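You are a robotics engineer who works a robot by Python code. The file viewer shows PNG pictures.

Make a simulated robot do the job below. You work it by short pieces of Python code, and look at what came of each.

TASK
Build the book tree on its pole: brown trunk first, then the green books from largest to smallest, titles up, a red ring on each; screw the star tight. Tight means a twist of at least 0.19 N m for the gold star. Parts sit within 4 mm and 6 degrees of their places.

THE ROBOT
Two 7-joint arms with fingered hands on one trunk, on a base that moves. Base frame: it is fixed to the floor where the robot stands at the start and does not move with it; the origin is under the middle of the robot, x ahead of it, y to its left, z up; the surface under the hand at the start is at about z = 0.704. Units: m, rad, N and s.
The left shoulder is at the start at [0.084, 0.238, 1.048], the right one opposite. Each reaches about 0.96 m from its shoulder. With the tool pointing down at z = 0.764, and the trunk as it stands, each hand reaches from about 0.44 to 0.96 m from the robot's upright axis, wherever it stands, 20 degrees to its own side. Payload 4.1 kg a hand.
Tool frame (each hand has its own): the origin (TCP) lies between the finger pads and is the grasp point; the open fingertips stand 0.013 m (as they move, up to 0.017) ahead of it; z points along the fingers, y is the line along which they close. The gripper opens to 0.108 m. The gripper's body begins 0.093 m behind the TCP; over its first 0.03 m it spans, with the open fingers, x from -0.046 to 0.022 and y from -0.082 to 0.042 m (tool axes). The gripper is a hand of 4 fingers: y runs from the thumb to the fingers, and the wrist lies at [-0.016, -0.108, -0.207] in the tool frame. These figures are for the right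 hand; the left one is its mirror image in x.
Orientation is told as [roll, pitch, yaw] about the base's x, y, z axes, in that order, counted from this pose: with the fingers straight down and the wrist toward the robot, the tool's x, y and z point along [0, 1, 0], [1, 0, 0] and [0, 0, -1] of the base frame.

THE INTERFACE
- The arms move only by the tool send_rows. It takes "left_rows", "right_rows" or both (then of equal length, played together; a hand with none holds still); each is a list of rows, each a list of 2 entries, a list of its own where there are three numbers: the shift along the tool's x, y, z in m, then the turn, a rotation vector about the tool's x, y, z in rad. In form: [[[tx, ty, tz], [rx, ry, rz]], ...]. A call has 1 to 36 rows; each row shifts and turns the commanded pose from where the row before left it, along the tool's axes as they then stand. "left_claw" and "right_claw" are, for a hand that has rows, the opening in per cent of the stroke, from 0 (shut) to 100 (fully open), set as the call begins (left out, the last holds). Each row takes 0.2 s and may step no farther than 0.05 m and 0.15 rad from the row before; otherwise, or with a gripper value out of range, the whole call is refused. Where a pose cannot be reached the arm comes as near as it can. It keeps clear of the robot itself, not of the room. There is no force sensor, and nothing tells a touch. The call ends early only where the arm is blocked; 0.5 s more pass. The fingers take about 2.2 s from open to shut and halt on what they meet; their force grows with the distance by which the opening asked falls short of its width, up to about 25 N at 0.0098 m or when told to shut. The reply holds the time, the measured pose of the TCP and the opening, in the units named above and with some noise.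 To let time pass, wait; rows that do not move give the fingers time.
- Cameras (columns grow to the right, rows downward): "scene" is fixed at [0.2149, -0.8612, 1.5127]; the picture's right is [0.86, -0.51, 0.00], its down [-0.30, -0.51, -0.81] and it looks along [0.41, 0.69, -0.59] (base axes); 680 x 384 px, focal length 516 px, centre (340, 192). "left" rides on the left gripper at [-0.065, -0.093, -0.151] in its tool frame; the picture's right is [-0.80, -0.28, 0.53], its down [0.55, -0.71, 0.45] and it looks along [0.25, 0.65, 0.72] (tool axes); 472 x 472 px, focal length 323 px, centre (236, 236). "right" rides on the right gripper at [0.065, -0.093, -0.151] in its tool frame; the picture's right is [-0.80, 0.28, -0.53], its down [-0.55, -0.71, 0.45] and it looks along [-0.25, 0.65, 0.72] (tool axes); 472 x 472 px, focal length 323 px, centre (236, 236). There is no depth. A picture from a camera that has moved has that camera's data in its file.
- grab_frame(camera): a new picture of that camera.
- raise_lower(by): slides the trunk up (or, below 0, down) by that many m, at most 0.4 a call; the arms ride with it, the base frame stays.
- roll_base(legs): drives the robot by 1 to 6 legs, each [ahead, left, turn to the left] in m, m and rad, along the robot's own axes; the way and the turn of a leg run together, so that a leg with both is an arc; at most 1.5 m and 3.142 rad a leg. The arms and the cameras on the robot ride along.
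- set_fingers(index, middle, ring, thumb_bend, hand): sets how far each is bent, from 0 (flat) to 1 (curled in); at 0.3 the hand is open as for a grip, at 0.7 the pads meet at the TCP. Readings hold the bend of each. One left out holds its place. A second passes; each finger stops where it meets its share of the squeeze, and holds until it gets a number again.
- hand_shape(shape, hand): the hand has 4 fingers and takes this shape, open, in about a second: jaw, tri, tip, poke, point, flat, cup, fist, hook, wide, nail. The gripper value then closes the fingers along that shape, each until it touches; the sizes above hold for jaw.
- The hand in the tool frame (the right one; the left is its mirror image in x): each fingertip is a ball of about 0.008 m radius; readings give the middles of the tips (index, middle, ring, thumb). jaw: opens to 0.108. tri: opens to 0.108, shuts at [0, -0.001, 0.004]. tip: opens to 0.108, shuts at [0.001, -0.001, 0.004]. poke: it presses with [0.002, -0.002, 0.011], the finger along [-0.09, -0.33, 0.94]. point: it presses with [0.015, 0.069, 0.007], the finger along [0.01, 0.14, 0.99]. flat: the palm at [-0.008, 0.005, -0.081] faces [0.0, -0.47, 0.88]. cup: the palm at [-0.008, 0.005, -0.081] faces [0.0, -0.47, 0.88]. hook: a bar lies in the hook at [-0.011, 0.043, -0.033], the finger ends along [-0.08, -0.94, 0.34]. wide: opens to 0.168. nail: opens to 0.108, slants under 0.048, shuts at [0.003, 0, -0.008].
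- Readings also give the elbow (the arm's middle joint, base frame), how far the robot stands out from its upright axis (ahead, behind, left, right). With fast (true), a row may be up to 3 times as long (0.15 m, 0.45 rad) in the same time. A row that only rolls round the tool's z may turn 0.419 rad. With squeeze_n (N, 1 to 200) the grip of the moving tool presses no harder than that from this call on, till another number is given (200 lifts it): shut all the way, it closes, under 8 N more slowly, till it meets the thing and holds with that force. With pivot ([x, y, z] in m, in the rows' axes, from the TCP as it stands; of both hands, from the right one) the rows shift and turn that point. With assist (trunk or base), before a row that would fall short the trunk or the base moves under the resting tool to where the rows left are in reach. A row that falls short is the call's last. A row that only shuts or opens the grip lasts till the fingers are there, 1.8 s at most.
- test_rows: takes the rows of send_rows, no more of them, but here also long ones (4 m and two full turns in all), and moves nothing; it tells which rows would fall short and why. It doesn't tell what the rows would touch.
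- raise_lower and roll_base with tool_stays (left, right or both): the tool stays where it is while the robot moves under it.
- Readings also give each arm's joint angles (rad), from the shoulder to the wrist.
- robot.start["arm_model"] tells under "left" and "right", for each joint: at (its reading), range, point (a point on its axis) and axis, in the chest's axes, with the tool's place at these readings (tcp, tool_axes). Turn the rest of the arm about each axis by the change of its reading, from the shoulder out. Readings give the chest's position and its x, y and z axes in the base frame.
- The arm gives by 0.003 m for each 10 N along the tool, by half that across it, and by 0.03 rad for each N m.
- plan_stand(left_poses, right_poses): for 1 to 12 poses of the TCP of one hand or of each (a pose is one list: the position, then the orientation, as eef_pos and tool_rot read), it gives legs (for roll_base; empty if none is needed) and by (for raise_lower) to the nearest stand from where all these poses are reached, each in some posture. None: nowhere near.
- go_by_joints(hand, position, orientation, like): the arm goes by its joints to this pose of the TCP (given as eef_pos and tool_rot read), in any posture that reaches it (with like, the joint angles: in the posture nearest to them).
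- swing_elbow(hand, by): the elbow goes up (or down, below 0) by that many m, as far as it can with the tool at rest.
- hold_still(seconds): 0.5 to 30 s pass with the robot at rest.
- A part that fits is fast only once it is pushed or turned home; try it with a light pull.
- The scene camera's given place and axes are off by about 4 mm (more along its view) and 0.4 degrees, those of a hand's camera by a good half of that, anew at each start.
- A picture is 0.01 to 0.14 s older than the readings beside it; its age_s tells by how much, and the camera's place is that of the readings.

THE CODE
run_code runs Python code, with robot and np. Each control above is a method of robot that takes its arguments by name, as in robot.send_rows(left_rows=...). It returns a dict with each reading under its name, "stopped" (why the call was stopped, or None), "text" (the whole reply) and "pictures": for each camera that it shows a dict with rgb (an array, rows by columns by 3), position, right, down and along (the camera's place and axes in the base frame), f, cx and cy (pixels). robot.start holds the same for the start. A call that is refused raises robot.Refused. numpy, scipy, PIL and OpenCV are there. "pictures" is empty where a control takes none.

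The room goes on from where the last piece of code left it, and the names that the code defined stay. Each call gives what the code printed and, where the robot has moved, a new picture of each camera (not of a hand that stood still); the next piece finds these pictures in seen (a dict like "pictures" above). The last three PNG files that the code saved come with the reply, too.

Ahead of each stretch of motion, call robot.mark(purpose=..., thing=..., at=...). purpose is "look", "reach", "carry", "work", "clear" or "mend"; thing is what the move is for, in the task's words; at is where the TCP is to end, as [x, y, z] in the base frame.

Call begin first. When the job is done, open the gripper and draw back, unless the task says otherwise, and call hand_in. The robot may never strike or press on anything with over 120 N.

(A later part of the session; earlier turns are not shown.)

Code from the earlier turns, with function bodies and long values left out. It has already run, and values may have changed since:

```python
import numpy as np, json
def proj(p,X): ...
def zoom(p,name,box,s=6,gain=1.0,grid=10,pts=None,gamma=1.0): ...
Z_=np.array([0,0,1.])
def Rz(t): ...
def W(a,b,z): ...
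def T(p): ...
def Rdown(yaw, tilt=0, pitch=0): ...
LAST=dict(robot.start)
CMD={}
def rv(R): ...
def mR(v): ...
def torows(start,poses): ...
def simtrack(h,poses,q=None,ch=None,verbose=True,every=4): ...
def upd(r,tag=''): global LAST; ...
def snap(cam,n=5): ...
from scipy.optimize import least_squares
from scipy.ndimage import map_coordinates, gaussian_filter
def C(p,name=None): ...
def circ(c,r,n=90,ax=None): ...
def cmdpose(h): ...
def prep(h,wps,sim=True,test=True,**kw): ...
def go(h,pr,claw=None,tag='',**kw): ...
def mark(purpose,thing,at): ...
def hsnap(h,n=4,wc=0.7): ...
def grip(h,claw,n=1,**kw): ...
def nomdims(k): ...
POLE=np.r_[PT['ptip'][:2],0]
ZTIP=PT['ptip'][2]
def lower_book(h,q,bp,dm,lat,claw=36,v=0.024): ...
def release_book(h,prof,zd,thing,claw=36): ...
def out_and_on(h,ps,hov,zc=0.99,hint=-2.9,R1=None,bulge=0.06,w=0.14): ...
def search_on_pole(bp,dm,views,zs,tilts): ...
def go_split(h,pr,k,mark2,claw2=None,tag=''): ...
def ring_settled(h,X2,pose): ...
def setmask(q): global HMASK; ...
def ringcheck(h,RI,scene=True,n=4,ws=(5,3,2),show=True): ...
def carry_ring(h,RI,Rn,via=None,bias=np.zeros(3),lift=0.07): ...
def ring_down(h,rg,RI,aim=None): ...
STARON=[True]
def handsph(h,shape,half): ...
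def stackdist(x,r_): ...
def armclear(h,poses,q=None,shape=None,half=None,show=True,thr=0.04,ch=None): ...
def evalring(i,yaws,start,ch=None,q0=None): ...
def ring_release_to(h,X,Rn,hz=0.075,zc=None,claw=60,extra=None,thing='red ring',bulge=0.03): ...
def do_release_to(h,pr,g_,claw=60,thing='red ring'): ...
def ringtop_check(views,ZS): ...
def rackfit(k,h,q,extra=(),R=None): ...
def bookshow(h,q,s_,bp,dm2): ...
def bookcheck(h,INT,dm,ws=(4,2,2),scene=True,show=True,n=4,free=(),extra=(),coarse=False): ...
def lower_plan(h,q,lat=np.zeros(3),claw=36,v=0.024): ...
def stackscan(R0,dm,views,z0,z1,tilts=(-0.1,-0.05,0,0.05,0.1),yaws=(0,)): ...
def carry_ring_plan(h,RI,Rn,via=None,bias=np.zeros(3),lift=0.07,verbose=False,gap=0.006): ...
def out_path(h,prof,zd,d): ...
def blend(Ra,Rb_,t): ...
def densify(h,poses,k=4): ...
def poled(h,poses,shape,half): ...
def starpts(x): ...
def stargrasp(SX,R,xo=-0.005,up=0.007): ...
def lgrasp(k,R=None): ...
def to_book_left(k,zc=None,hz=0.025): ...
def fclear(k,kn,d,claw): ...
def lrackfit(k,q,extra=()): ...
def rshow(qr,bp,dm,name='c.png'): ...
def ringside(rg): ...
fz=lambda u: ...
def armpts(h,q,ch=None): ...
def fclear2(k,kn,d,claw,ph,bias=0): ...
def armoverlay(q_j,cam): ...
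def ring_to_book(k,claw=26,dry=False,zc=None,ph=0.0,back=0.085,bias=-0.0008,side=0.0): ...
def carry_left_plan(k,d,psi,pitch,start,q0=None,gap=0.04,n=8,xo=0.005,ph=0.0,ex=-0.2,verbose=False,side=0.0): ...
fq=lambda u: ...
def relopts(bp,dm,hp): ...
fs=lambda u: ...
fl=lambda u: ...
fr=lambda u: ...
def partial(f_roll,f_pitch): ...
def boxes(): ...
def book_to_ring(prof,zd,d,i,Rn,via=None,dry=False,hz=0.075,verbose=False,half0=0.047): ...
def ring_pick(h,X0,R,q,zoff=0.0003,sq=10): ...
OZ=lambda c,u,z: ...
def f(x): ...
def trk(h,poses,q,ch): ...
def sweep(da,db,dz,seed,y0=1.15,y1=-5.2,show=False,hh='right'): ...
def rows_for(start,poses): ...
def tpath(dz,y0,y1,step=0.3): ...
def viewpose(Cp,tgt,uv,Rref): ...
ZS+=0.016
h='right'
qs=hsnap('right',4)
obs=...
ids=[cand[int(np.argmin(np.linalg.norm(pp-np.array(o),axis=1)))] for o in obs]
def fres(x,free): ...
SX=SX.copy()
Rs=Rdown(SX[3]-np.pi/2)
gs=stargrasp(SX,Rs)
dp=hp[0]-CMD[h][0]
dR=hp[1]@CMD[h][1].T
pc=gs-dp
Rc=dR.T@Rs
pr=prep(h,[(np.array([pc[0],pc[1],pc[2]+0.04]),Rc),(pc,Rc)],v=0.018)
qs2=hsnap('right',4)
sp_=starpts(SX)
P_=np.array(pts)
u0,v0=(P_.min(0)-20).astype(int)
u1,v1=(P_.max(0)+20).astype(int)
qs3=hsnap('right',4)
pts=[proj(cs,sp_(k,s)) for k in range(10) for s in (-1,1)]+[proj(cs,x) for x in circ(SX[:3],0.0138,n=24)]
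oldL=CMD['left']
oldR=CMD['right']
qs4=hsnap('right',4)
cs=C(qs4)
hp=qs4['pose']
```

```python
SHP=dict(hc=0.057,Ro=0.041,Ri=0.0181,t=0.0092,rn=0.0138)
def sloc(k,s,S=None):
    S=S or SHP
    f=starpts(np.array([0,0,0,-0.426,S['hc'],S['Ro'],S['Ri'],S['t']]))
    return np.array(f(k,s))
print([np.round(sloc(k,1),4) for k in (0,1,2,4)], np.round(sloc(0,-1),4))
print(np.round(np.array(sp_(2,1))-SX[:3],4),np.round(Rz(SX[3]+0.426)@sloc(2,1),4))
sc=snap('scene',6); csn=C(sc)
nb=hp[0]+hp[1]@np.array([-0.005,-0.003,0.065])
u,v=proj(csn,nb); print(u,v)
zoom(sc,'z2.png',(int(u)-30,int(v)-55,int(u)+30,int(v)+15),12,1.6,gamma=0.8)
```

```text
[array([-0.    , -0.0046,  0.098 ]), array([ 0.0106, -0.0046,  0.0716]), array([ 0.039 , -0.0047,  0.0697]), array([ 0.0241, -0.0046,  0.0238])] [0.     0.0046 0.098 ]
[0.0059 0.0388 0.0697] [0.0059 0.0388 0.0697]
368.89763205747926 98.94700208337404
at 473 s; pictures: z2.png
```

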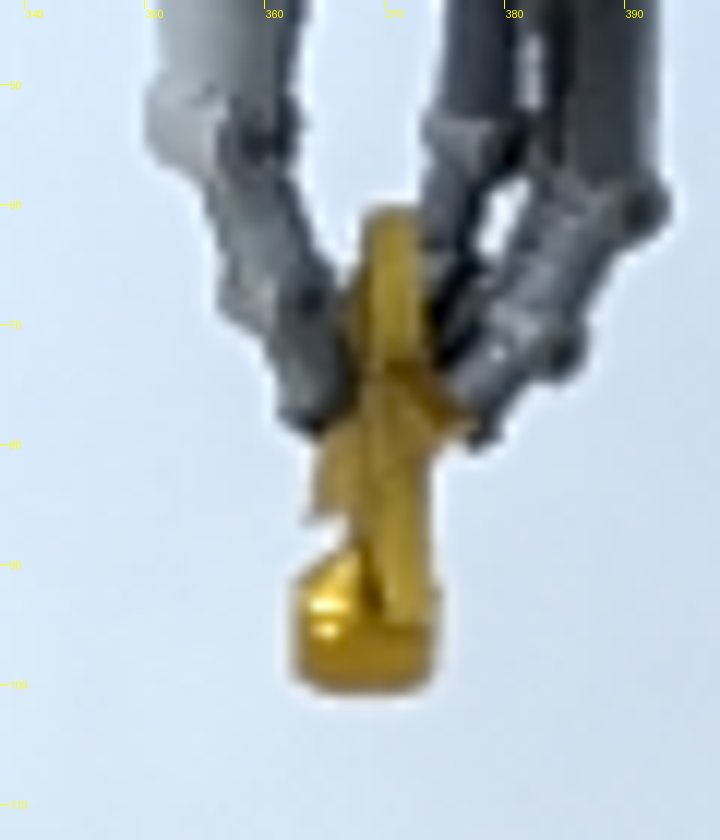

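```python
def sres(c,P,R,vo,no,S):
    r=[]
    for (k,s),o in vo: r+=list(np.array(proj(c,P+R@sloc(k,s,S)))-np.array(o))
    if len(no):
        th=np.linspace(0,2*np.pi,240,endpoint=False)
        cp=np.array([proj(c,P+R@np.array([S['rn']*np.cos(t),S['rn']*np.sin(t),0])) for t in th]); cc=cp.mean(0)
        for o in no:
            o=np.array(o); d=np.linalg.norm(cp-o,axis=1); i=int(np.argmin(d))
            tg=cp[(i+1)%240]-cp[i-1]; n=np.array([tg[1],-tg[0]]); n/=np.linalg.norm(n)
            r.append((o-cp[i])@n)
    return np.array(r)
vo1=list(zip(ids,obs)); no1=[(145.5,344.3),(162,361),(151.2,356.8)]
vo2=[((2,1),(189.6,259.8)),((2,-1),(182.4,274.0)),((1,1),(233.4,286.4)),((1,-1),(229.6,301.0)),((3,-1),(202.2,304.8)),((4,-1),(172.2,312.0)),((4,1),(177.8,300.6))]
no2=[(172.4,334.0),(178,347),(191,354)]
def f(x):
    S=dict(hc=x[3],Ro=x[4],Ri=x[5],t=x[6],rn=x[7])
    P=np.array([x[0],x[1],0.7024]); R=Rz(x[2]+0.426)
    return np.r_[sres(C(qs),P+x[8:11],R,vo1,no1,S),sres(C(qs2),P-x[8:11],R,vo2,no2,S),x[8:11]/0.0007*0.3]
r=least_squares(f,[SX[0],SX[1],SX[3],0.057,0.041,0.0181,0.0092,0.0138,0,0,0],x_scale=0.01)
print(np.round(r.x,4),np.sqrt(np.mean(r.fun**2)))
SHP=dict(hc=r.x[3],Ro=r.x[4],Ri=r.x[5],t=r.x[6],rn=r.x[7])
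vo4=[((2,1),(194.6,256.0)),((2,-1),(185.4,267.3)),((1,1),(235.4,289.0)),((1,-1),(228.3,301.1)),((3,-1),(202.1,304.8)),((4,-1),(172.8,311.4)),((4,1),(180.0,301.1)),((6,-1),(229.4,358.3))]
no4=[(170.6,335),(172.5,346.9),(180,356),(189.4,359.8)]
hp=qs4['pose']; c4=C(qs4)
P0=hp[0]+hp[1]@np.array([-0.005,-0.003,0.065]); R0=Rz(SX[3]+0.426-0.13)
def f(x): return sres(c4,P0+x[:3],mR(x[3:6])@R0,vo4,no4,SHP)
r=least_squares(f,np.zeros(6),x_scale=[.01]*3+[.3]*3)
P4=P0+r.x[:3]; R4=mR(r.x[3:6])@R0
J=r.jac; cov=np.linalg.inv(J.T@J)*0.35**2
print('rms',np.sqrt(np.mean(r.fun**2)),'sd',np.round(np.sqrt(np.diag(cov)),4))
print('nut bottom in tool',hp[1].T@(P4-hp[0]),'axis in tool',hp[1].T@R4[:,2],'plate x',hp[1].T@R4[:,0],'centre',hp[1].T@(P4+R4[:,2]*SHP['hc']-hp[0]))
def smodel(P,R,S=None,n=24):
    S=S or SHP
    pts=[P+R@sloc(k,s,S) for k in range(10) for s in (-1,1)]
    pts+=[P+R@np.array([S['rn']*np.cos(t),S['rn']*np.sin(t),0]) for t in np.linspace(0,2*np.pi,n,endpoint=False)]
    return pts
zoom(sc,'z2.png',(int(u)-30,int(v)-55,int(u)+30,int(v)+15),12,1.6,gamma=0.8,pts=[proj(csn,x) for x in smodel(P4,R4)])
```

```text
[ 0.8573  0.086   1.1162  0.0553  0.0417  0.0179  0.0093  0.0149  0.0003 -0.0002 -0.0004] 0.3176989361522772
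rms 0.1933985337615993 sd [0.0003 0.0003 0.0007 0.0027 0.0043 0.0049]
nut bottom in tool [-0.0053 -0.0045  0.0637] axis in tool [ 0.0011  0.025  -0.9997] plate x [0.9862 0.1657 0.0052] centre [-0.0053 -0.0032  0.0084]
at 473 s; pictures: z2.png
```

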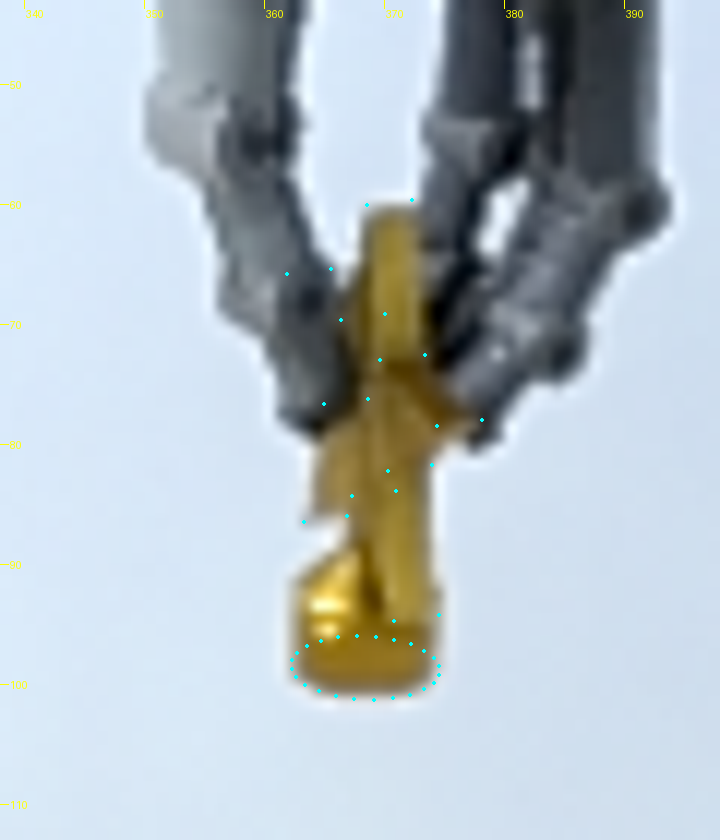

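```python
SI=(hp[1].T@(P4-hp[0]),hp[1].T@R4)   # star pose in tool
def starhand(yaw,zb,xy=None,SI_=None):
    SI_=SI_ or SI
    R=Rdown(yaw); a=R@SI_[1][:,2]
    ax=np.cross(a,Z_); R=mR(ax/np.linalg.norm(ax)*np.arcsin(np.linalg.norm(ax)))@R
    xy=POLE if xy is None else xy
    return np.array([xy[0],xy[1],zb])-R@SI_[0],R
pH,RH_=starhand(1.1,ZTIP+0.008)
print(np.round(T(pH),4))
R0=CMD[h][1]
wps=[(W(0.65,-0.17,1.165),blend(R0,RH_,0.6)),(pH+Z_*0.018,RH_),(pH,RH_)]
pr=prep(h,wps,v=0.034,w=0.11,blend=0.025)
for p,R in pr[0]:
    c=p+R@SI[0]; print(np.round(T(c),3),'r %.3f'%np.hypot(c[0]-POLE[0],c[1]-POLE[1]),end=' | ')
print()
armclear(h,pr[0],shape='jaw',half=0.012)
stroke=[starhand(y,1.097) for y in np.arange(1.1,-2.11,-0.2)]
simtrack(h,pr[0]+stroke,verbose=True,every=2)
poses=pr[0][1::2]+[pr[0][-1]]+stroke
r=robot.test_rows(right_rows=rows_for(CMD['right'],poses)); print(len(poses),r['text'][:400])
```

```text
[ 0.5125 -0.0861  1.1791]
n 17 q [ 1.69  0.47 -1.52  1.64 -1.77  0.72 -2.59] arm-pole 0.26 margin 0.41 hand-pole (np.float64(0.065), 16, 6)
every row is in reach
[ 0.805 -0.269  0.969] r 0.340 | [ 0.79  -0.26   0.982] r 0.322 | [ 0.772 -0.249  0.997] r 0.301 | [ 0.754 -0.239  1.012] r 0.280 | [ 0.736 -0.228  1.027] r 0.259 | [ 0.718 -0.218  1.043] r 0.238 | [ 0.7   -0.207  1.058] r 0.218 | [ 0.682 -0.196  1.073] r 0.197 | [ 0.664 -0.185  1.088] r 0.176 | [ 0.645 -0.174  1.101] r 0.153 | [ 0.624 -0.16   1.107] r 0.128 | [ 0.602 -0.146  1.113] r 0.102 | [ 0.58  -0.132  1.118] r 0.076 | [ 0.558 -0.118  1.123] r 0.050 | [ 0.535 -0.104  1.129] r 0.023 | [ 0.517 -0.092  1.126] r 0.001 | [ 0.516 -0.091  1.115] r 0.000 | 
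near: {}
0 tcp [ 0.81 -0.27  1.03] [ 1.44  0.19 -1.49  0.57 -2.13  1.07 -1.84] e0.000 elb [ 0.47 -0.44  1.35] wr [ 0.7  -0.24  1.24] pole 0.27
2 tcp [ 0.78 -0.25  1.06] [ 1.49  0.33 -1.54  0.9  -2.11  1.06 -1.82] e0.000 elb [ 0.48 -0.48  1.39] wr [ 0.67 -0.24  1.27] pole 0.26
4 tcp [ 0.74 -0.22  1.09] [ 1.54  0.42 -1.55  1.13 -2.09  1.03 -1.87] e0.000 elb [ 0.48 -0.51  1.41] wr [ 0.63 -0.24  1.3 ] pole 0.26
6 tcp [ 0.7  -0.2   1.12] [ 1.59  0.48 -1.55  1.29 -2.05  0.98 -1.96] e0.000 elb [ 0.48 -0.53  1.44] wr [ 0.6  -0.24  1.33] pole 0.27
8 tcp [ 0.67 -0.18  1.15] [ 1.63  0.52 -1.54  1.42 -1.99  0.93 -2.09] e0.000 elb [ 0.47 -0.54  1.46] wr [ 0.57 -0.24  1.36] pole 0.29
10 tcp [ 0.62 -0.15  1.17] [ 1.66  0.54 -1.53  1.51 -1.92  0.87 -2.22] e0.000 elb [ 0.47 -0.54  1.47] wr [ 0.54 -0.23  1.38] pole 0.30
12 tcp [ 0.58 -0.13  1.18] [ 1.68  0.53 -1.52  1.58 -1.86  0.81 -2.36] e0.000 elb [ 0.47 -0.53  1.48] wr [ 0.51 -0.22  1.39] pole 0.30
14 tcp [ 0.53 -0.1   1.19] [ 1.7   0.5  -1.51  1.63 -1.78  0.76 -2.53] e0.000 elb [ 0.47 -0.52  1.49] wr [ 0.49 -0.2   1.4 ] pole 0.31
16 tcp [ 0.51 -0.09  1.18] [ 1.69  0.47 -1.52  1.64 -1.77  0.72 -2.59] e0.000 elb [ 0.47 -0.51  1.48] wr [ 0.48 -0.19  1.38] pole 0.30
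18 tcp [ 0.51 -0.09  1.16] [ 1.72  0.43 -1.55  1.67 -1.96  0.8  -2.21] e0.000 elb [ 0.47 -0.49  1.48] wr [ 0.46 -0.18  1.37] pole 0.28
20 tcp [ 0.52 -0.09  1.16] [ 1.77  0.35 -1.54  1.7  -2.1   1.09 -1.71] e0.000 elb [ 0.47 -0.46  1.49] wr [ 0.42 -0.15  1.36] pole 0.28
22 tcp [ 0.52 -0.09  1.16] [ 1.81  0.24 -1.54  1.62 -2.06  1.35 -1.37] e0.000 elb [ 0.46 -0.41  1.5 ] wr [ 0.41 -0.11  1.36] pole 0.28
24 tcp [ 0.52 -0.09  1.16] [ 1.83  0.13 -1.55  1.47 -1.95  1.55 -1.09] e0.000 elb [ 0.45 -0.37  1.49] wr [ 0.41 -0.07  1.36] pole 0.28
26 tcp [ 0.52 -0.09  1.16] [ 1.84  0.04 -1.57  1.27 -1.8   1.71 -0.86] e0.000 elb [ 0.44 -0.34  1.48] wr [ 0.42 -0.03  1.36] pole 0.28
28 tcp [ 0.52 -0.09  1.16] [ 1.84 -0.05 -1.6   1.05 -1.64  1.84 -0.65] e0.000 elb [ 0.43 -0.31  1.47] wr [0.46 0.   1.37] pole 0.28
30 tcp [ 0.52 -0.09  1.16] [ 1.82 -0.11 -1.62  0.82 -1.48  1.94 -0.43] e0.000 elb [ 0.42 -0.29  1.45] wr [0.5  0.02 1.37] pole 0.28
32 tcp [ 0.52 -0.1   1.16] [ 1.8  -0.16 -1.7   0.62 -1.25  2.   -0.2 ] e0.002 elb [ 0.41 -0.28  1.43] wr [0.54 0.02 1.37] pole 0.28
33 tcp [ 0.52 -0.1   1.16] [ 1.79 -0.17 -1.77  0.54 -1.09  2.   -0.07] e0.003 elb [ 0.41 -0.28  1.43] wr [0.56 0.01 1.37] pole 0.28
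26 every row is in reach
right fingertips at the last pose, as now bent (base frame): [[0.52, 0.116, 1.157], [0.502, 0.121, 1.157], [0.485, 0.125, 1.161], [0.514, 0.14, 1.158]]
at 473 s; pictures: scene
```

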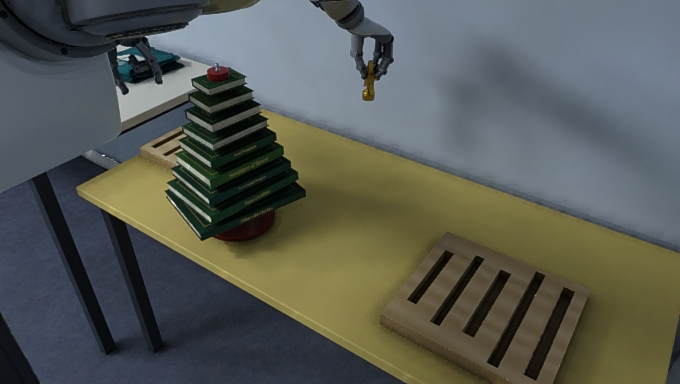

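```python
Y0=1.2
pH,RH_=starhand(Y0,ZTIP+0.008)
wps=[(W(0.65,-0.17,1.17),blend(R0,RH_,0.6)),(pH+Z_*0.018,RH_),(pH,RH_)]
pr=prep(h,wps,v=0.034,w=0.11,blend=0.025)
go(h,pr)
print(LAST['right_finger_gap'],LAST['right_fingertips'])
def three(n=4):
    qr=hsnap('right',n); ql=hsnap('left',n); sc=snap('scene',n)
    return qr,ql,sc
def show3(qr,ql,sc,P,R,stud=True):
    st=[np.array([POLE[0],POLE[1],z]) for z in (ZTIP,ZS)] if stud else []
    pts=smodel(P,R)+st
    zoom(qr,'a.png',(150,245,270,385),7,1.8,gamma=0.8,pts=[proj(C(qr),x) for x in pts])
    u,v=proj(C(ql),np.array([POLE[0],POLE[1],ZTIP])); u=int(u); v=int(v)
    zoom(ql,'b.png',(u-70,max(v-90,0),u+50,v+45),7,1.8,gamma=0.8,pts=[proj(C(ql),x) for x in pts])
    zoom(sc,'c.png',(186,5,246,85),12,1.5,gamma=0.8,pts=[proj(C(sc),x) for x in pts])
qr,ql,sc=three()
hp=qr['pose']; P5=hp[0]+hp[1]@SI[0]; R5=hp[1]@SI[1]
print('nut-pole',(P5[:2]-np.array(POLE[:2]))*1000,P5[2],R5[:,2])
show3(qr,ql,sc,P5,R5)
```

```text
n 17 q [ 1.65  0.48 -1.5   1.61 -1.67  0.71 -2.79] arm-pole 0.26 margin 0.21 hand-pole (np.float64(0.065), 16, 6)
every row is in reach
t 477.0 err [-1.  -0.1  0.5] [-0.  3. -2.] gap 0.0051 q [1.576, 0.473, -1.412, 1.621, -1.745, 0.787, -2.78] elb [ 0.47 -0.53  1.44] chest z 1.405 ["right joints allow a turn about the tool's z of: [6.109, 0.0]"]
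0.0051 [[0.0078, 0.0094, 0.0033], [-0.0098, 0.0059, 0.0041], [-0.0275, 0.0048, 0.0006], [-0.0005, -0.0137, 0.0035]]
right cam-cmd [-0.2  0.4  2.1] [-0.5  3.8 -2.3] eef-cmd [-1.  -0.1  0.5] [-0.2  2.9 -2. ]
left cam-cmd [0.7 0.6 0.2] [-2.7  2.   3.9] eef-cmd [ 0.3 -0.5 -0.3] [-2.8  1.7  4.8]
nut-pole [-0.65    0.0579] 1.1162894765252074 [0.0034 0.0003 1.    ]
at 477 s; pictures: scene, right, a.png, b.png, c.png
```

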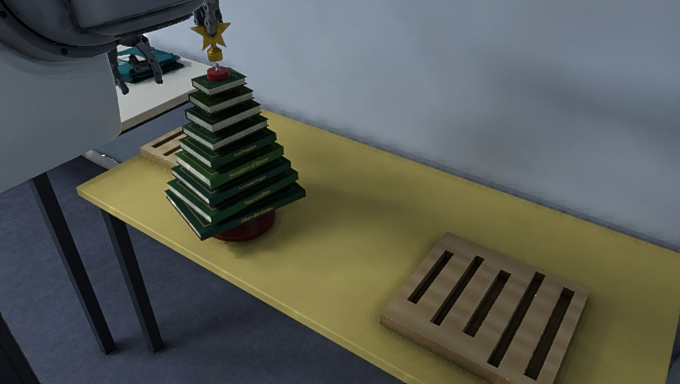

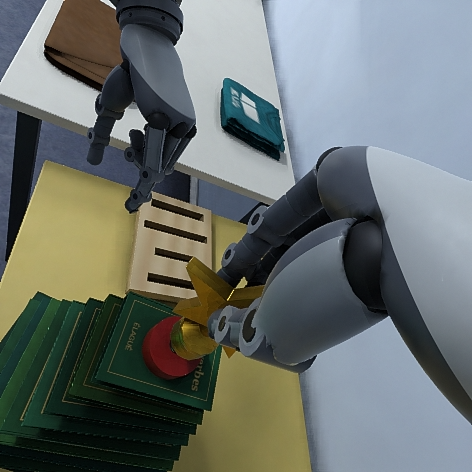

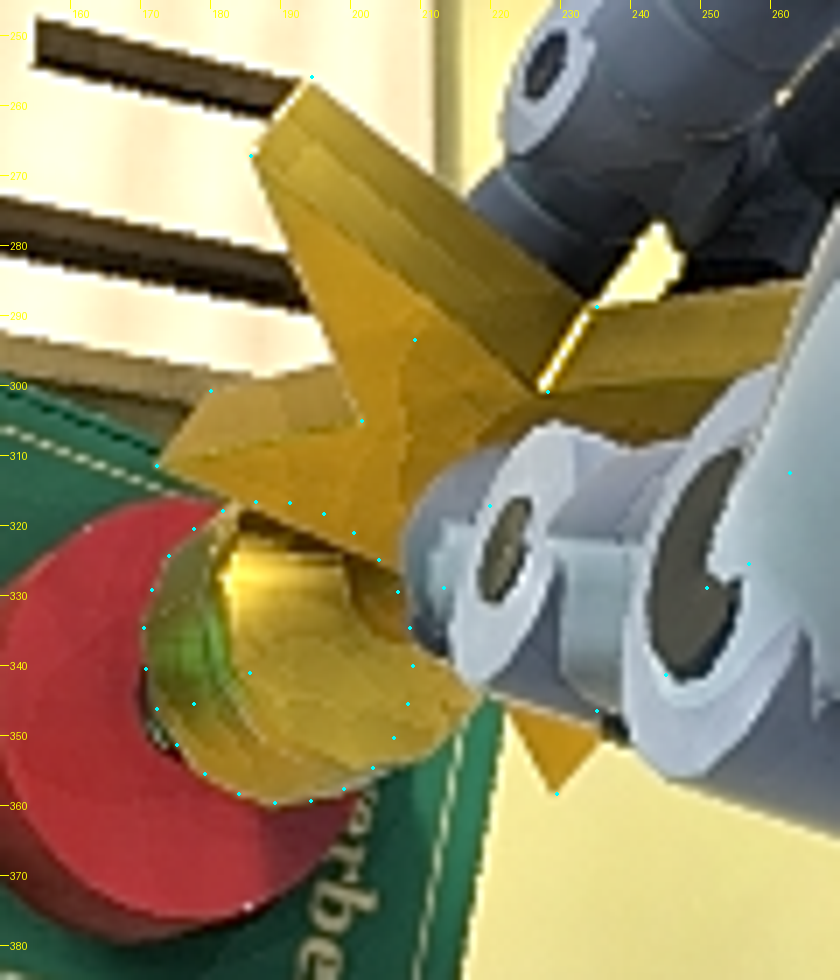

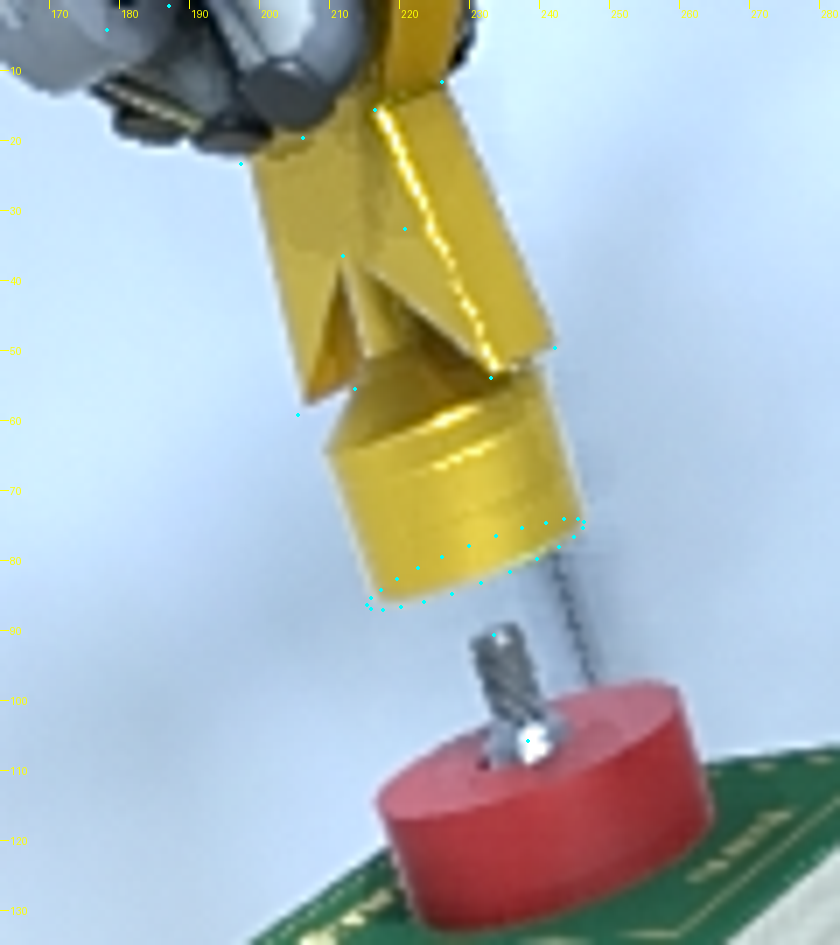

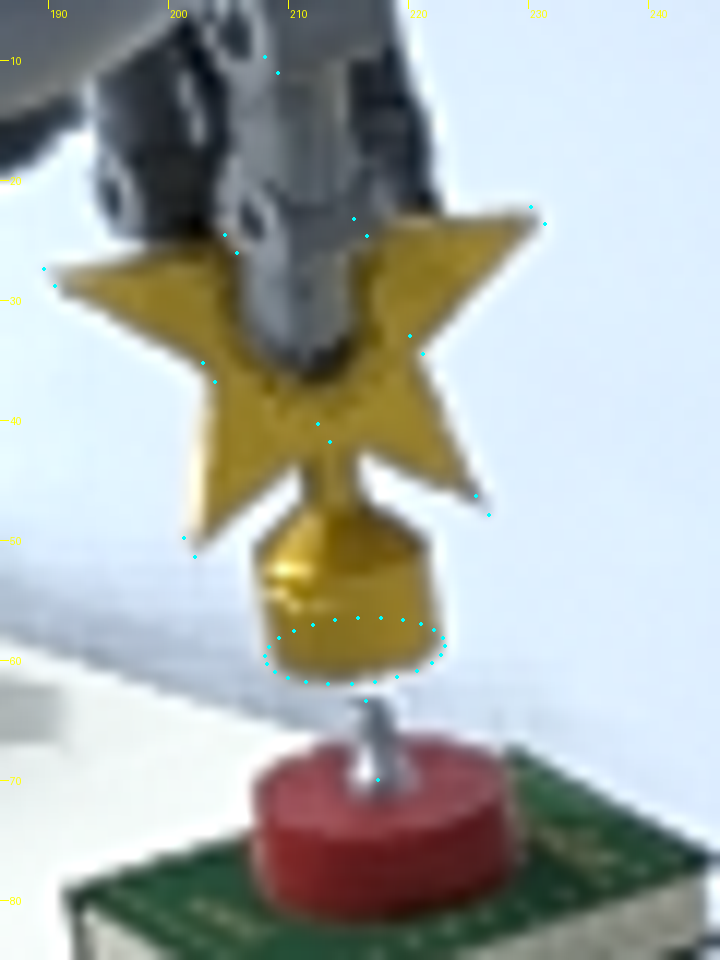

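```python
def hprof(q,z,half=0.03,n=241,dz=0.0015,xy=None):
    c=C(q); img=np.asarray(q.get('rgbf',q['rgb']),float)
    xy=POLE if xy is None else xy
    X=np.array([xy[0],xy[1],z]); v=X-np.array(c['position']); v[2]=0; v/=np.linalg.norm(v)
    e=np.cross(v,Z_)  # to the right as seen
    s=np.linspace(-half,half,n); out=np.zeros((n,3))
    for d in np.linspace(-dz,dz,5):
        uv=np.array([proj(c,X+e*t+Z_*d) for t in s])
        for ch in range(3): out[:,ch]+=map_coordinates(img[:,:,ch],[uv[:,1]-PO,uv[:,0]-PO],order=3,mode='nearest')/5
    return s,out,e
```

```text
at 477 s; pictures: none, as the robot has not moved
```

```python
PO=0.5
def edges(q,z,r,w=0.003,dz=0.0015,xy=None):
    s,pr_,e=hprof(q,z,dz=dz,xy=xy)
    g=np.linalg.norm(np.gradient(pr_,axis=0),axis=1)**2
    out=[]
    for sg in (-1,1):
        m=np.abs(s-sg*r)<w
        i=np.where(m)[0][np.argmax(g[m])]
        mm=np.abs(s-s[i])<0.002
        out.append((s[mm]*g[mm]).sum()/g[mm].sum())
    return (out[0]+out[1])/2*1000,(out[1]-out[0])/2*1000,e
for nm,q in (('left',ql),('scene',sc)):
    print(nm)
    for lab,z,r_,w in (('nut hi',1.131,0.014,0.004),('nut mid',1.126,0.014,0.004),('nut lo',1.121,0.014,0.004),('stud',1.104,0.0037,0.003),('stud',1.102,0.0037,0.003),('ring',1.086,0.02175,0.004)):
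        c_,r2,e=edges(q,z,r_,w); print('  ',lab,'off %.2f r %.2f'%(c_,r2))
    print('  e',np.round(e,3))
```

```text
left
   nut hi off 1.06 r 14.03
   nut mid off 1.15 r 14.07
   nut lo off 1.13 r 14.03
   stud off 0.01 r 3.49
   stud off -0.01 r 3.53
   ring off -0.20 r 21.47
  e [-0.597 -0.802  0.   ]
scene
   nut hi off -0.65 r 14.46
   nut mid off -0.58 r 14.20
   nut lo off -0.24 r 14.33
   stud off 1.60 r 2.36
   stud off 1.51 r 2.65
   ring off -0.34 r 20.70
  e [ 0.959 -0.283  0.   ]
at 477 s; pictures: none, as the robot has not moved
```

```python
def nutz(q,z0,xy=None):
    # height of the nut's lower rim, from the near-side edge in a side picture
    c=C(q); img=np.asarray(q.get('rgbf',q['rgb']),float); xy=POLE if xy is None else xy
    X=np.array([xy[0],xy[1],0.]); v=X-np.array(c['position']); v[2]=0; v/=np.linalg.norm(v); e=np.cross(v,Z_)
    res=[]
    for a in (-0.75,-0.6,0.6,0.75):
        Pn=X+0.0141*(-v*np.cos(a)+e*np.sin(a))
        zs=np.linspace(z0-0.004,z0+0.004,81)
        uv=np.array([proj(c,Pn+Z_*z) for z in zs])
        pr_=np.stack([map_coordinates(img[:,:,ch],[uv[:,1]-PO,uv[:,0]-PO],order=3) for ch in range(3)],1)
        g=np.linalg.norm(np.gradient(pr_,axis=0),axis=1)**2
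        i=np.argmax(g); mm=np.abs(zs-zs[i])<0.0015
        res.append((zs[mm]*g[mm]).sum()/g[mm].sum())
    return np.round(res,4)
print(nutz(ql,1.1165))
p0,R0=CMD[h]
dxy=np.array([0.0009,0.0005,0])
poses=[(p0+dxy*min(1,k*0.6+0.4)-Z_*d,R0) for k,d in enumerate((0.002,0.005,0.0075,0.0095,0.011,0.012))]
mark('carry','gold star',poses[-1][0])
go(h,(poses,torows(CMD[h],poses)))
print(LAST['right_finger_gap'],LAST['right_fingertips'])
qr,ql,sc=three()
hp=qr['pose']; P5=hp[0]+hp[1]@SI[0]; R5=hp[1]@SI[1]
print('nut-pole',(P5[:2]-np.array(POLE[:2]))*1000,P5[2],R5[:,2])
print(nutz(ql,1.105))
for nm,q in (('left',ql),('scene',sc)):
    print(nm,[np.round(edges(q,z,0.014,0.004)[:2],2) for z in (1.119,1.114,1.110)])
show3(qr,ql,sc,P5,R5)
```

```text
[1.1168 1.1169 1.1166 1.1163]
t 478.7 err [ 1.   0.8 -0.2] [-2.  1. -5.] gap 0.0056 q [1.557, 0.468, -1.422, 1.613, -1.761, 0.773, -2.786] elb [ 0.47 -0.53  1.43] chest z 1.405 ["right joints allow a turn about the tool's z of: [6.109, 0.0]"]
0.0056 [[0.0078, 0.0094, 0.0033], [-0.0098, 0.0059, 0.0041], [-0.0278, 0.0028, -0.0004], [-0.0005, -0.0137, 0.0035]]
right cam-cmd [ 1.3 -0.   2.1] [ 1.   2.5 -3.3] eef-cmd [ 1.   0.8 -0.2] [-2.1  0.8 -5.1]
left cam-cmd [0.3 0.8 0.2] [-2.8  1.8  4.2] eef-cmd [-0.2 -0.2 -0.3] [-2.8  1.7  4.8]
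nut-pole [1.6534 0.7062] 1.1040145098666403 [0.0016 0.0005 1.    ]
[1.1042 1.1041 1.1045 1.1039]
left [array([-0.19, 14.05]), array([-0.17, 14.03]), array([-0.25, 13.93])]
scene [array([ 2.21, 13.75]), array([ 1.84, 13.8 ]), array([ 1.5 , 13.75])]
at 479 s; pictures: scene, right, a.png, b.png, c.png
```

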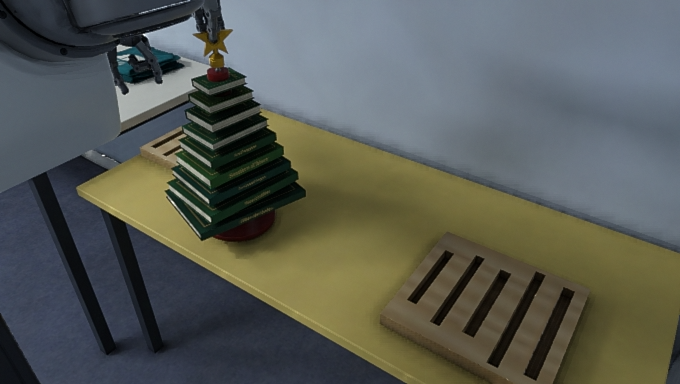

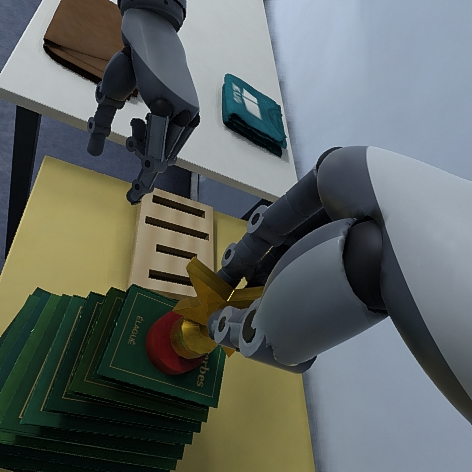

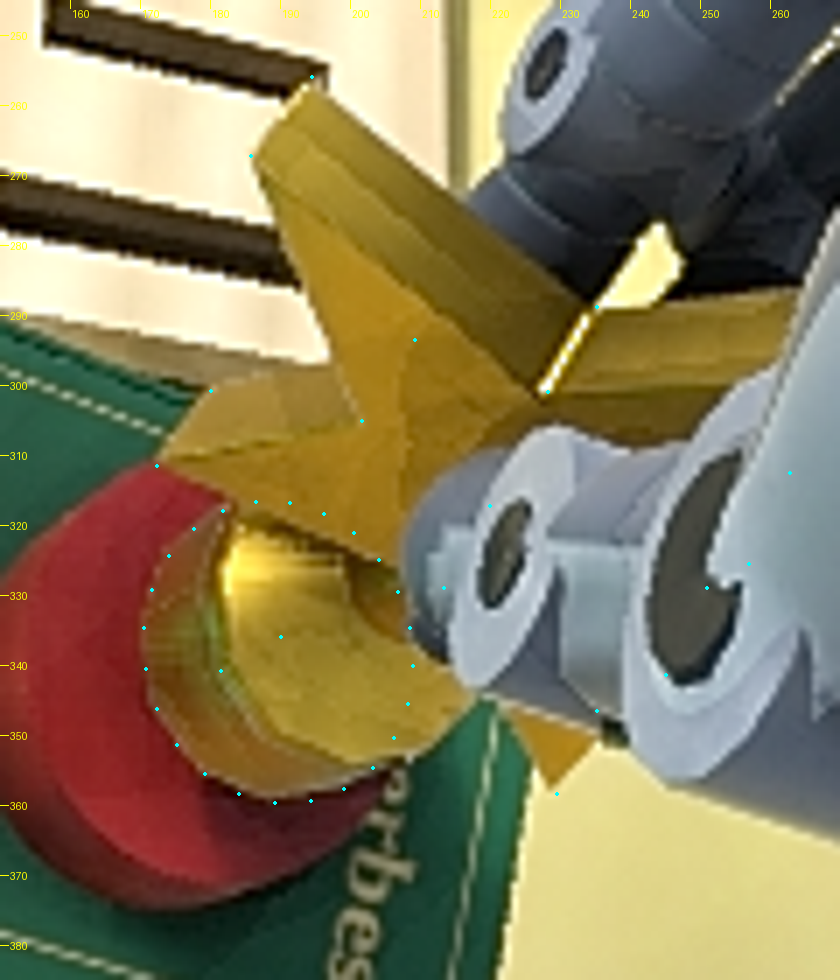

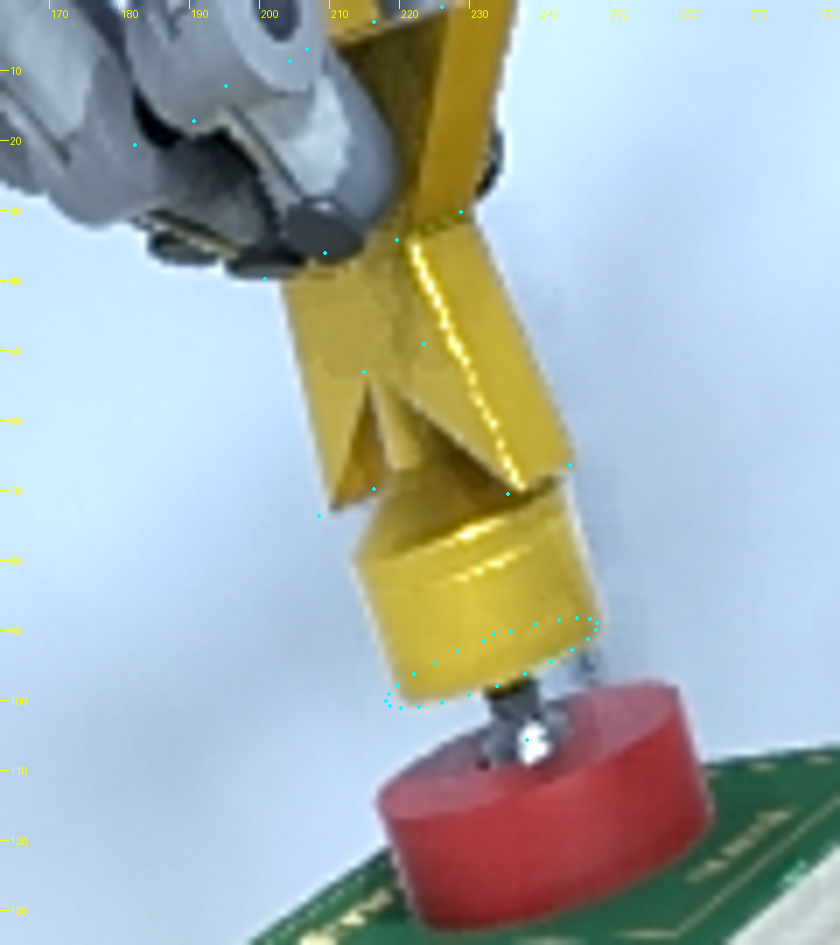

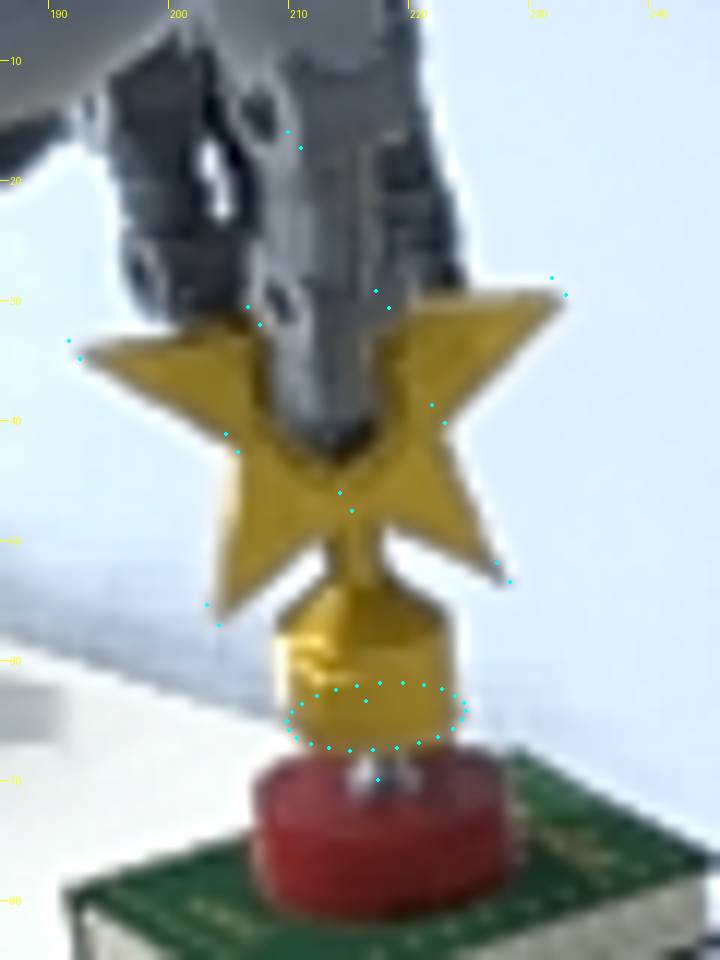

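```python
p0,R0=CMD[h]
dxy=np.array([-0.0007,0.0003,0])
poses=[(p0+dxy*min(1,k*0.5+0.5)-Z_*d,R0) for k,d in enumerate((0.001,0.002))]
mark('work','gold star',poses[-1][0])
go(h,(poses,torows(CMD[h],poses)))
def status(z0,zs=(0.015,0.010,0.006),show=True):
    global qr,ql,sc,hp
    print('gap',LAST['right_finger_gap'],LAST['right_fingertips'])
    qr,ql,sc=three()
    hp=qr['pose']; P5=hp[0]+hp[1]@SI[0]; R5=hp[1]@SI[1]
    print('nut-pole (if fixed in hand)',np.round((P5[:2]-np.array(POLE[:2]))*1000,2),round(P5[2],4),R5[:,2])
    zz=nutz(ql,z0); print('nut z',zz,zz.mean().round(4))
    for nm,q in (('left',ql),('scene',sc)):
        print(nm,[np.round(edges(q,zz.mean()+d,0.014,0.004)[:2],2) for d in zs],'ring',np.round(edges(q,1.086,0.0215,0.004)[:2],2))
    if show: show3(qr,ql,sc,P5,R5)
status(1.103)
```

```text
t 479.6 err [ 0.   0.7 -1.5] [-2.  1. -5.] gap 0.0053 q [1.555, 0.463, -1.426, 1.613, -1.768, 0.771, -2.78] elb [ 0.47 -0.53  1.43] chest z 1.405 ["right joints allow a turn about the tool's z of: [6.109, 0.0]"]
gap 0.0053 [[0.0078, 0.0094, 0.0033], [-0.0098, 0.0059, 0.0041], [-0.0278, 0.0028, -0.0004], [-0.0005, -0.0137, 0.0035]]
right cam-cmd [ 1.1 -0.1  0.7] [ 0.3  2.9 -3.3] eef-cmd [ 0.   0.7 -1.5] [-2.1  0.8 -5.1]
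left cam-cmd [0.5 0.9 0.2] [-2.9  1.9  4.1] eef-cmd [-0.  -0.2 -0.3] [-2.8  1.7  4.8]
nut-pole (if fixed in hand) [0.51 0.91] 1.101 [0.0019 0.0009 1.    ]
nut z [1.0994 1.0996 1.0995 1.1013] 1.1
left [array([-0.02, 13.94]), array([ 0.01, 14.01]), array([-0.07, 14.02])] ring [-0.16 21.4 ]
scene [array([ 0.71, 14.17]), array([ 1.16, 13.93]), array([ 0.75, 13.88])] ring [-0.22 20.79]
at 480 s; pictures: scene, a.png, b.png, c.png
```

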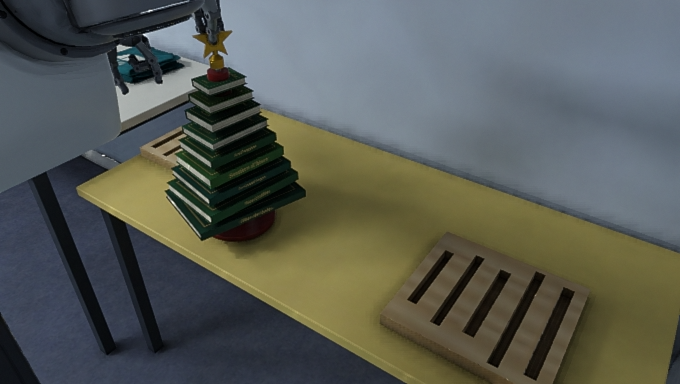

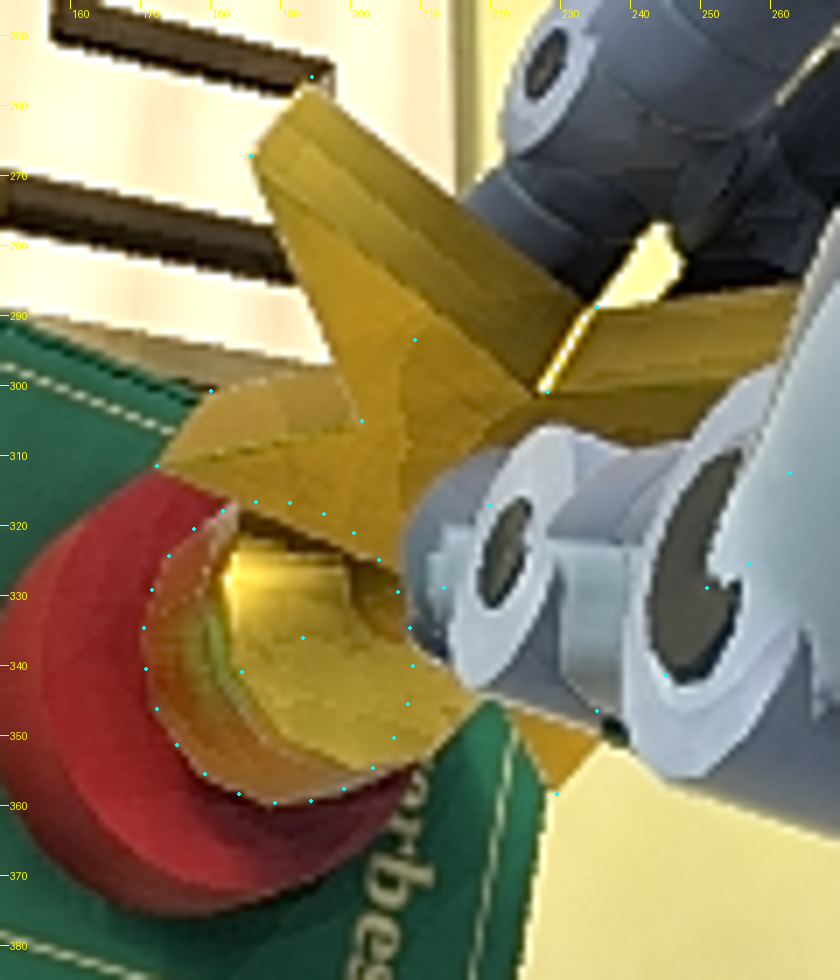

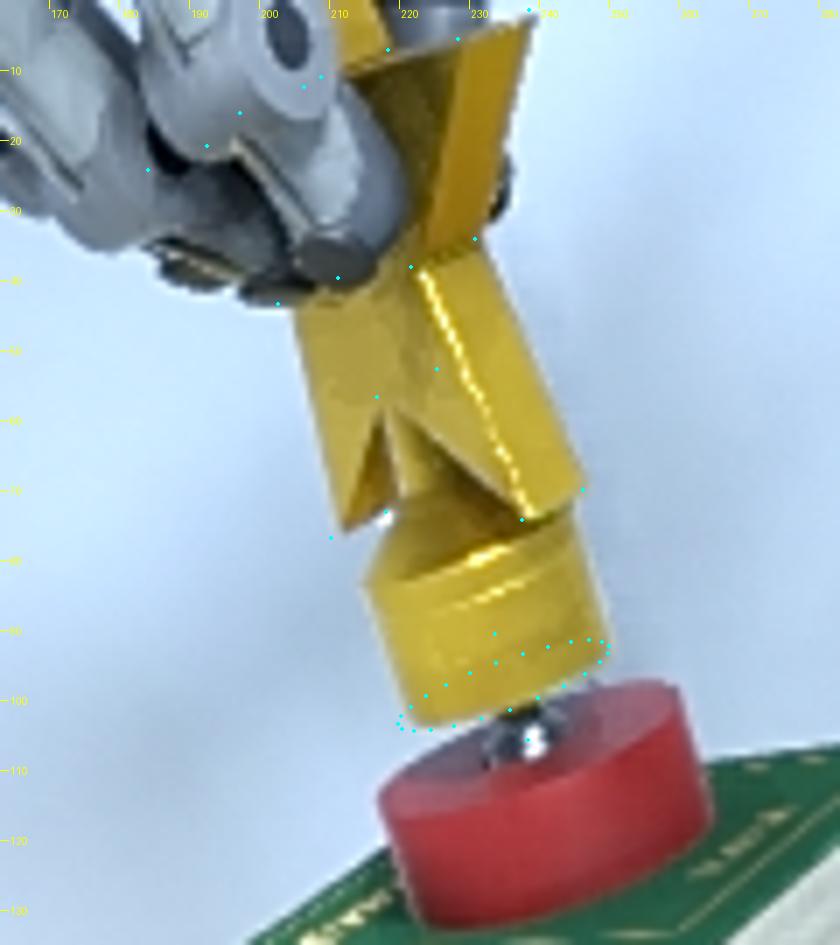

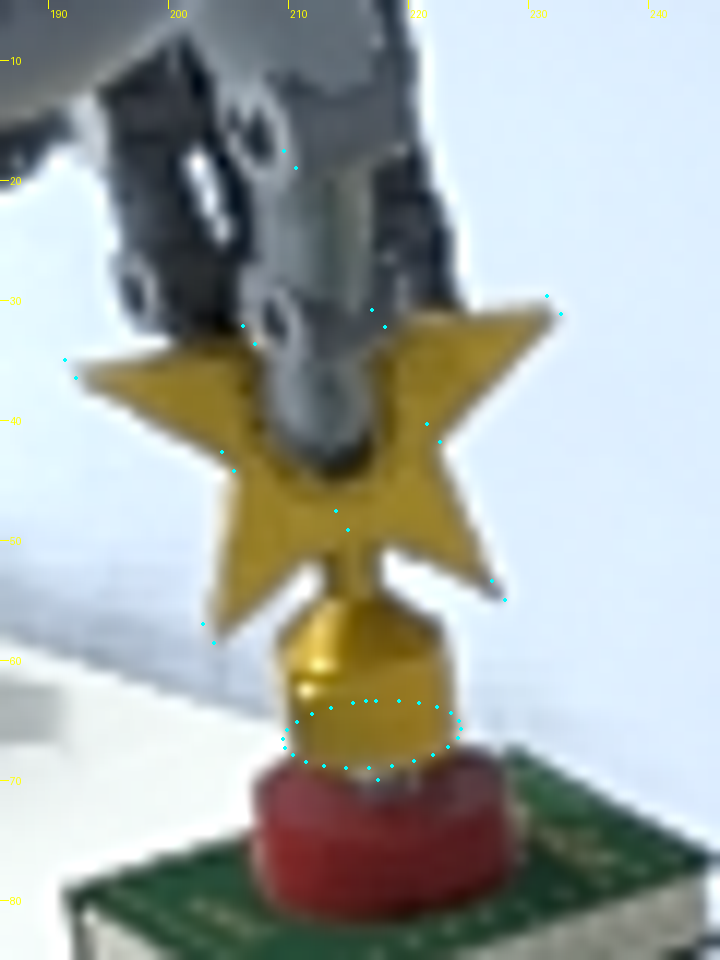

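```python
def nutz(q,z0,xy=None):
    c=C(q); img=np.asarray(q.get('rgbf',q['rgb']),float); xy=POLE if xy is None else xy
    X=np.array([xy[0],xy[1],0.]); v=X-np.array(c['position']); v[2]=0; v/=np.linalg.norm(v); e=np.cross(v,Z_)
    res=[]
    for a in (-0.9,-0.7,-0.5,0.5,0.7,0.9):
        Pn=X+0.0141*(-v*np.cos(a)+e*np.sin(a))
        zs=np.linspace(z0+0.006,z0-0.006,121)
        uv=np.array([proj(c,Pn+Z_*z) for z in zs])
        pr_=np.stack([map_coordinates(img[:,:,ch],[uv[:,1]-PO,uv[:,0]-PO],order=3) for ch in range(3)],1)
        g=pr_[:,1]-pr_[:,2]; top=np.median(g[:15])
        i=np.argmax(g<0.45*top)
        res.append(zs[i])
    return np.round(res,4)
print(nutz(ql,1.101))
p0,R0=CMD[h]
poses=[(p0-Z_*d,R0) for k,d in enumerate((0.001,0.002))]
go(h,(poses,torows(CMD[h],poses)))
status(1.0995)
```

```text
[1.1014 1.1014 1.1014 1.1011 1.1012 1.1012]
t 480.5 err [-0.1  0.9  0.2] [-2.  1. -5.] gap 0.0058 q [1.553, 0.461, -1.426, 1.611, -1.77, 0.77, -2.78] elb [ 0.47 -0.53  1.43] chest z 1.4051 ["right joints allow a turn about the tool's z of: [6.109, 0.0]"]
gap 0.0058 [[0.0078, 0.0094, 0.0033], [-0.0098, 0.0059, 0.0041], [-0.0272, 0.0025, 0.0013], [-0.0005, -0.0137, 0.0035]]
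right cam-cmd [1.1 0.2 2.4] [ 0.6  2.5 -3.6] eef-cmd [-0.1  0.9  0.2] [-2.1  0.8 -5.1]
left cam-cmd [0.4 0.8 0.2] [-2.8  2.   4.2] eef-cmd [-0.1 -0.2 -0.3] [-2.8  1.7  4.8]
nut-pole (if fixed in hand) [0.48 1.11] 1.1003 [0.0016 0.0007 1.    ]
nut z [1.1013 1.1013 1.1013 1.1011 1.1012 1.1013] 1.1012
left [array([-0.15, 13.97]), array([-0.09, 14.07]), array([-0.12, 14.05])] ring [-0.41 21.55]
scene [array([ 0.38, 14.12]), array([ 1.27, 13.92]), array([ 0.87, 13.89])] ring [-0.21 20.78]
at 480 s; pictures: scene, a.png, b.png, c.png
```

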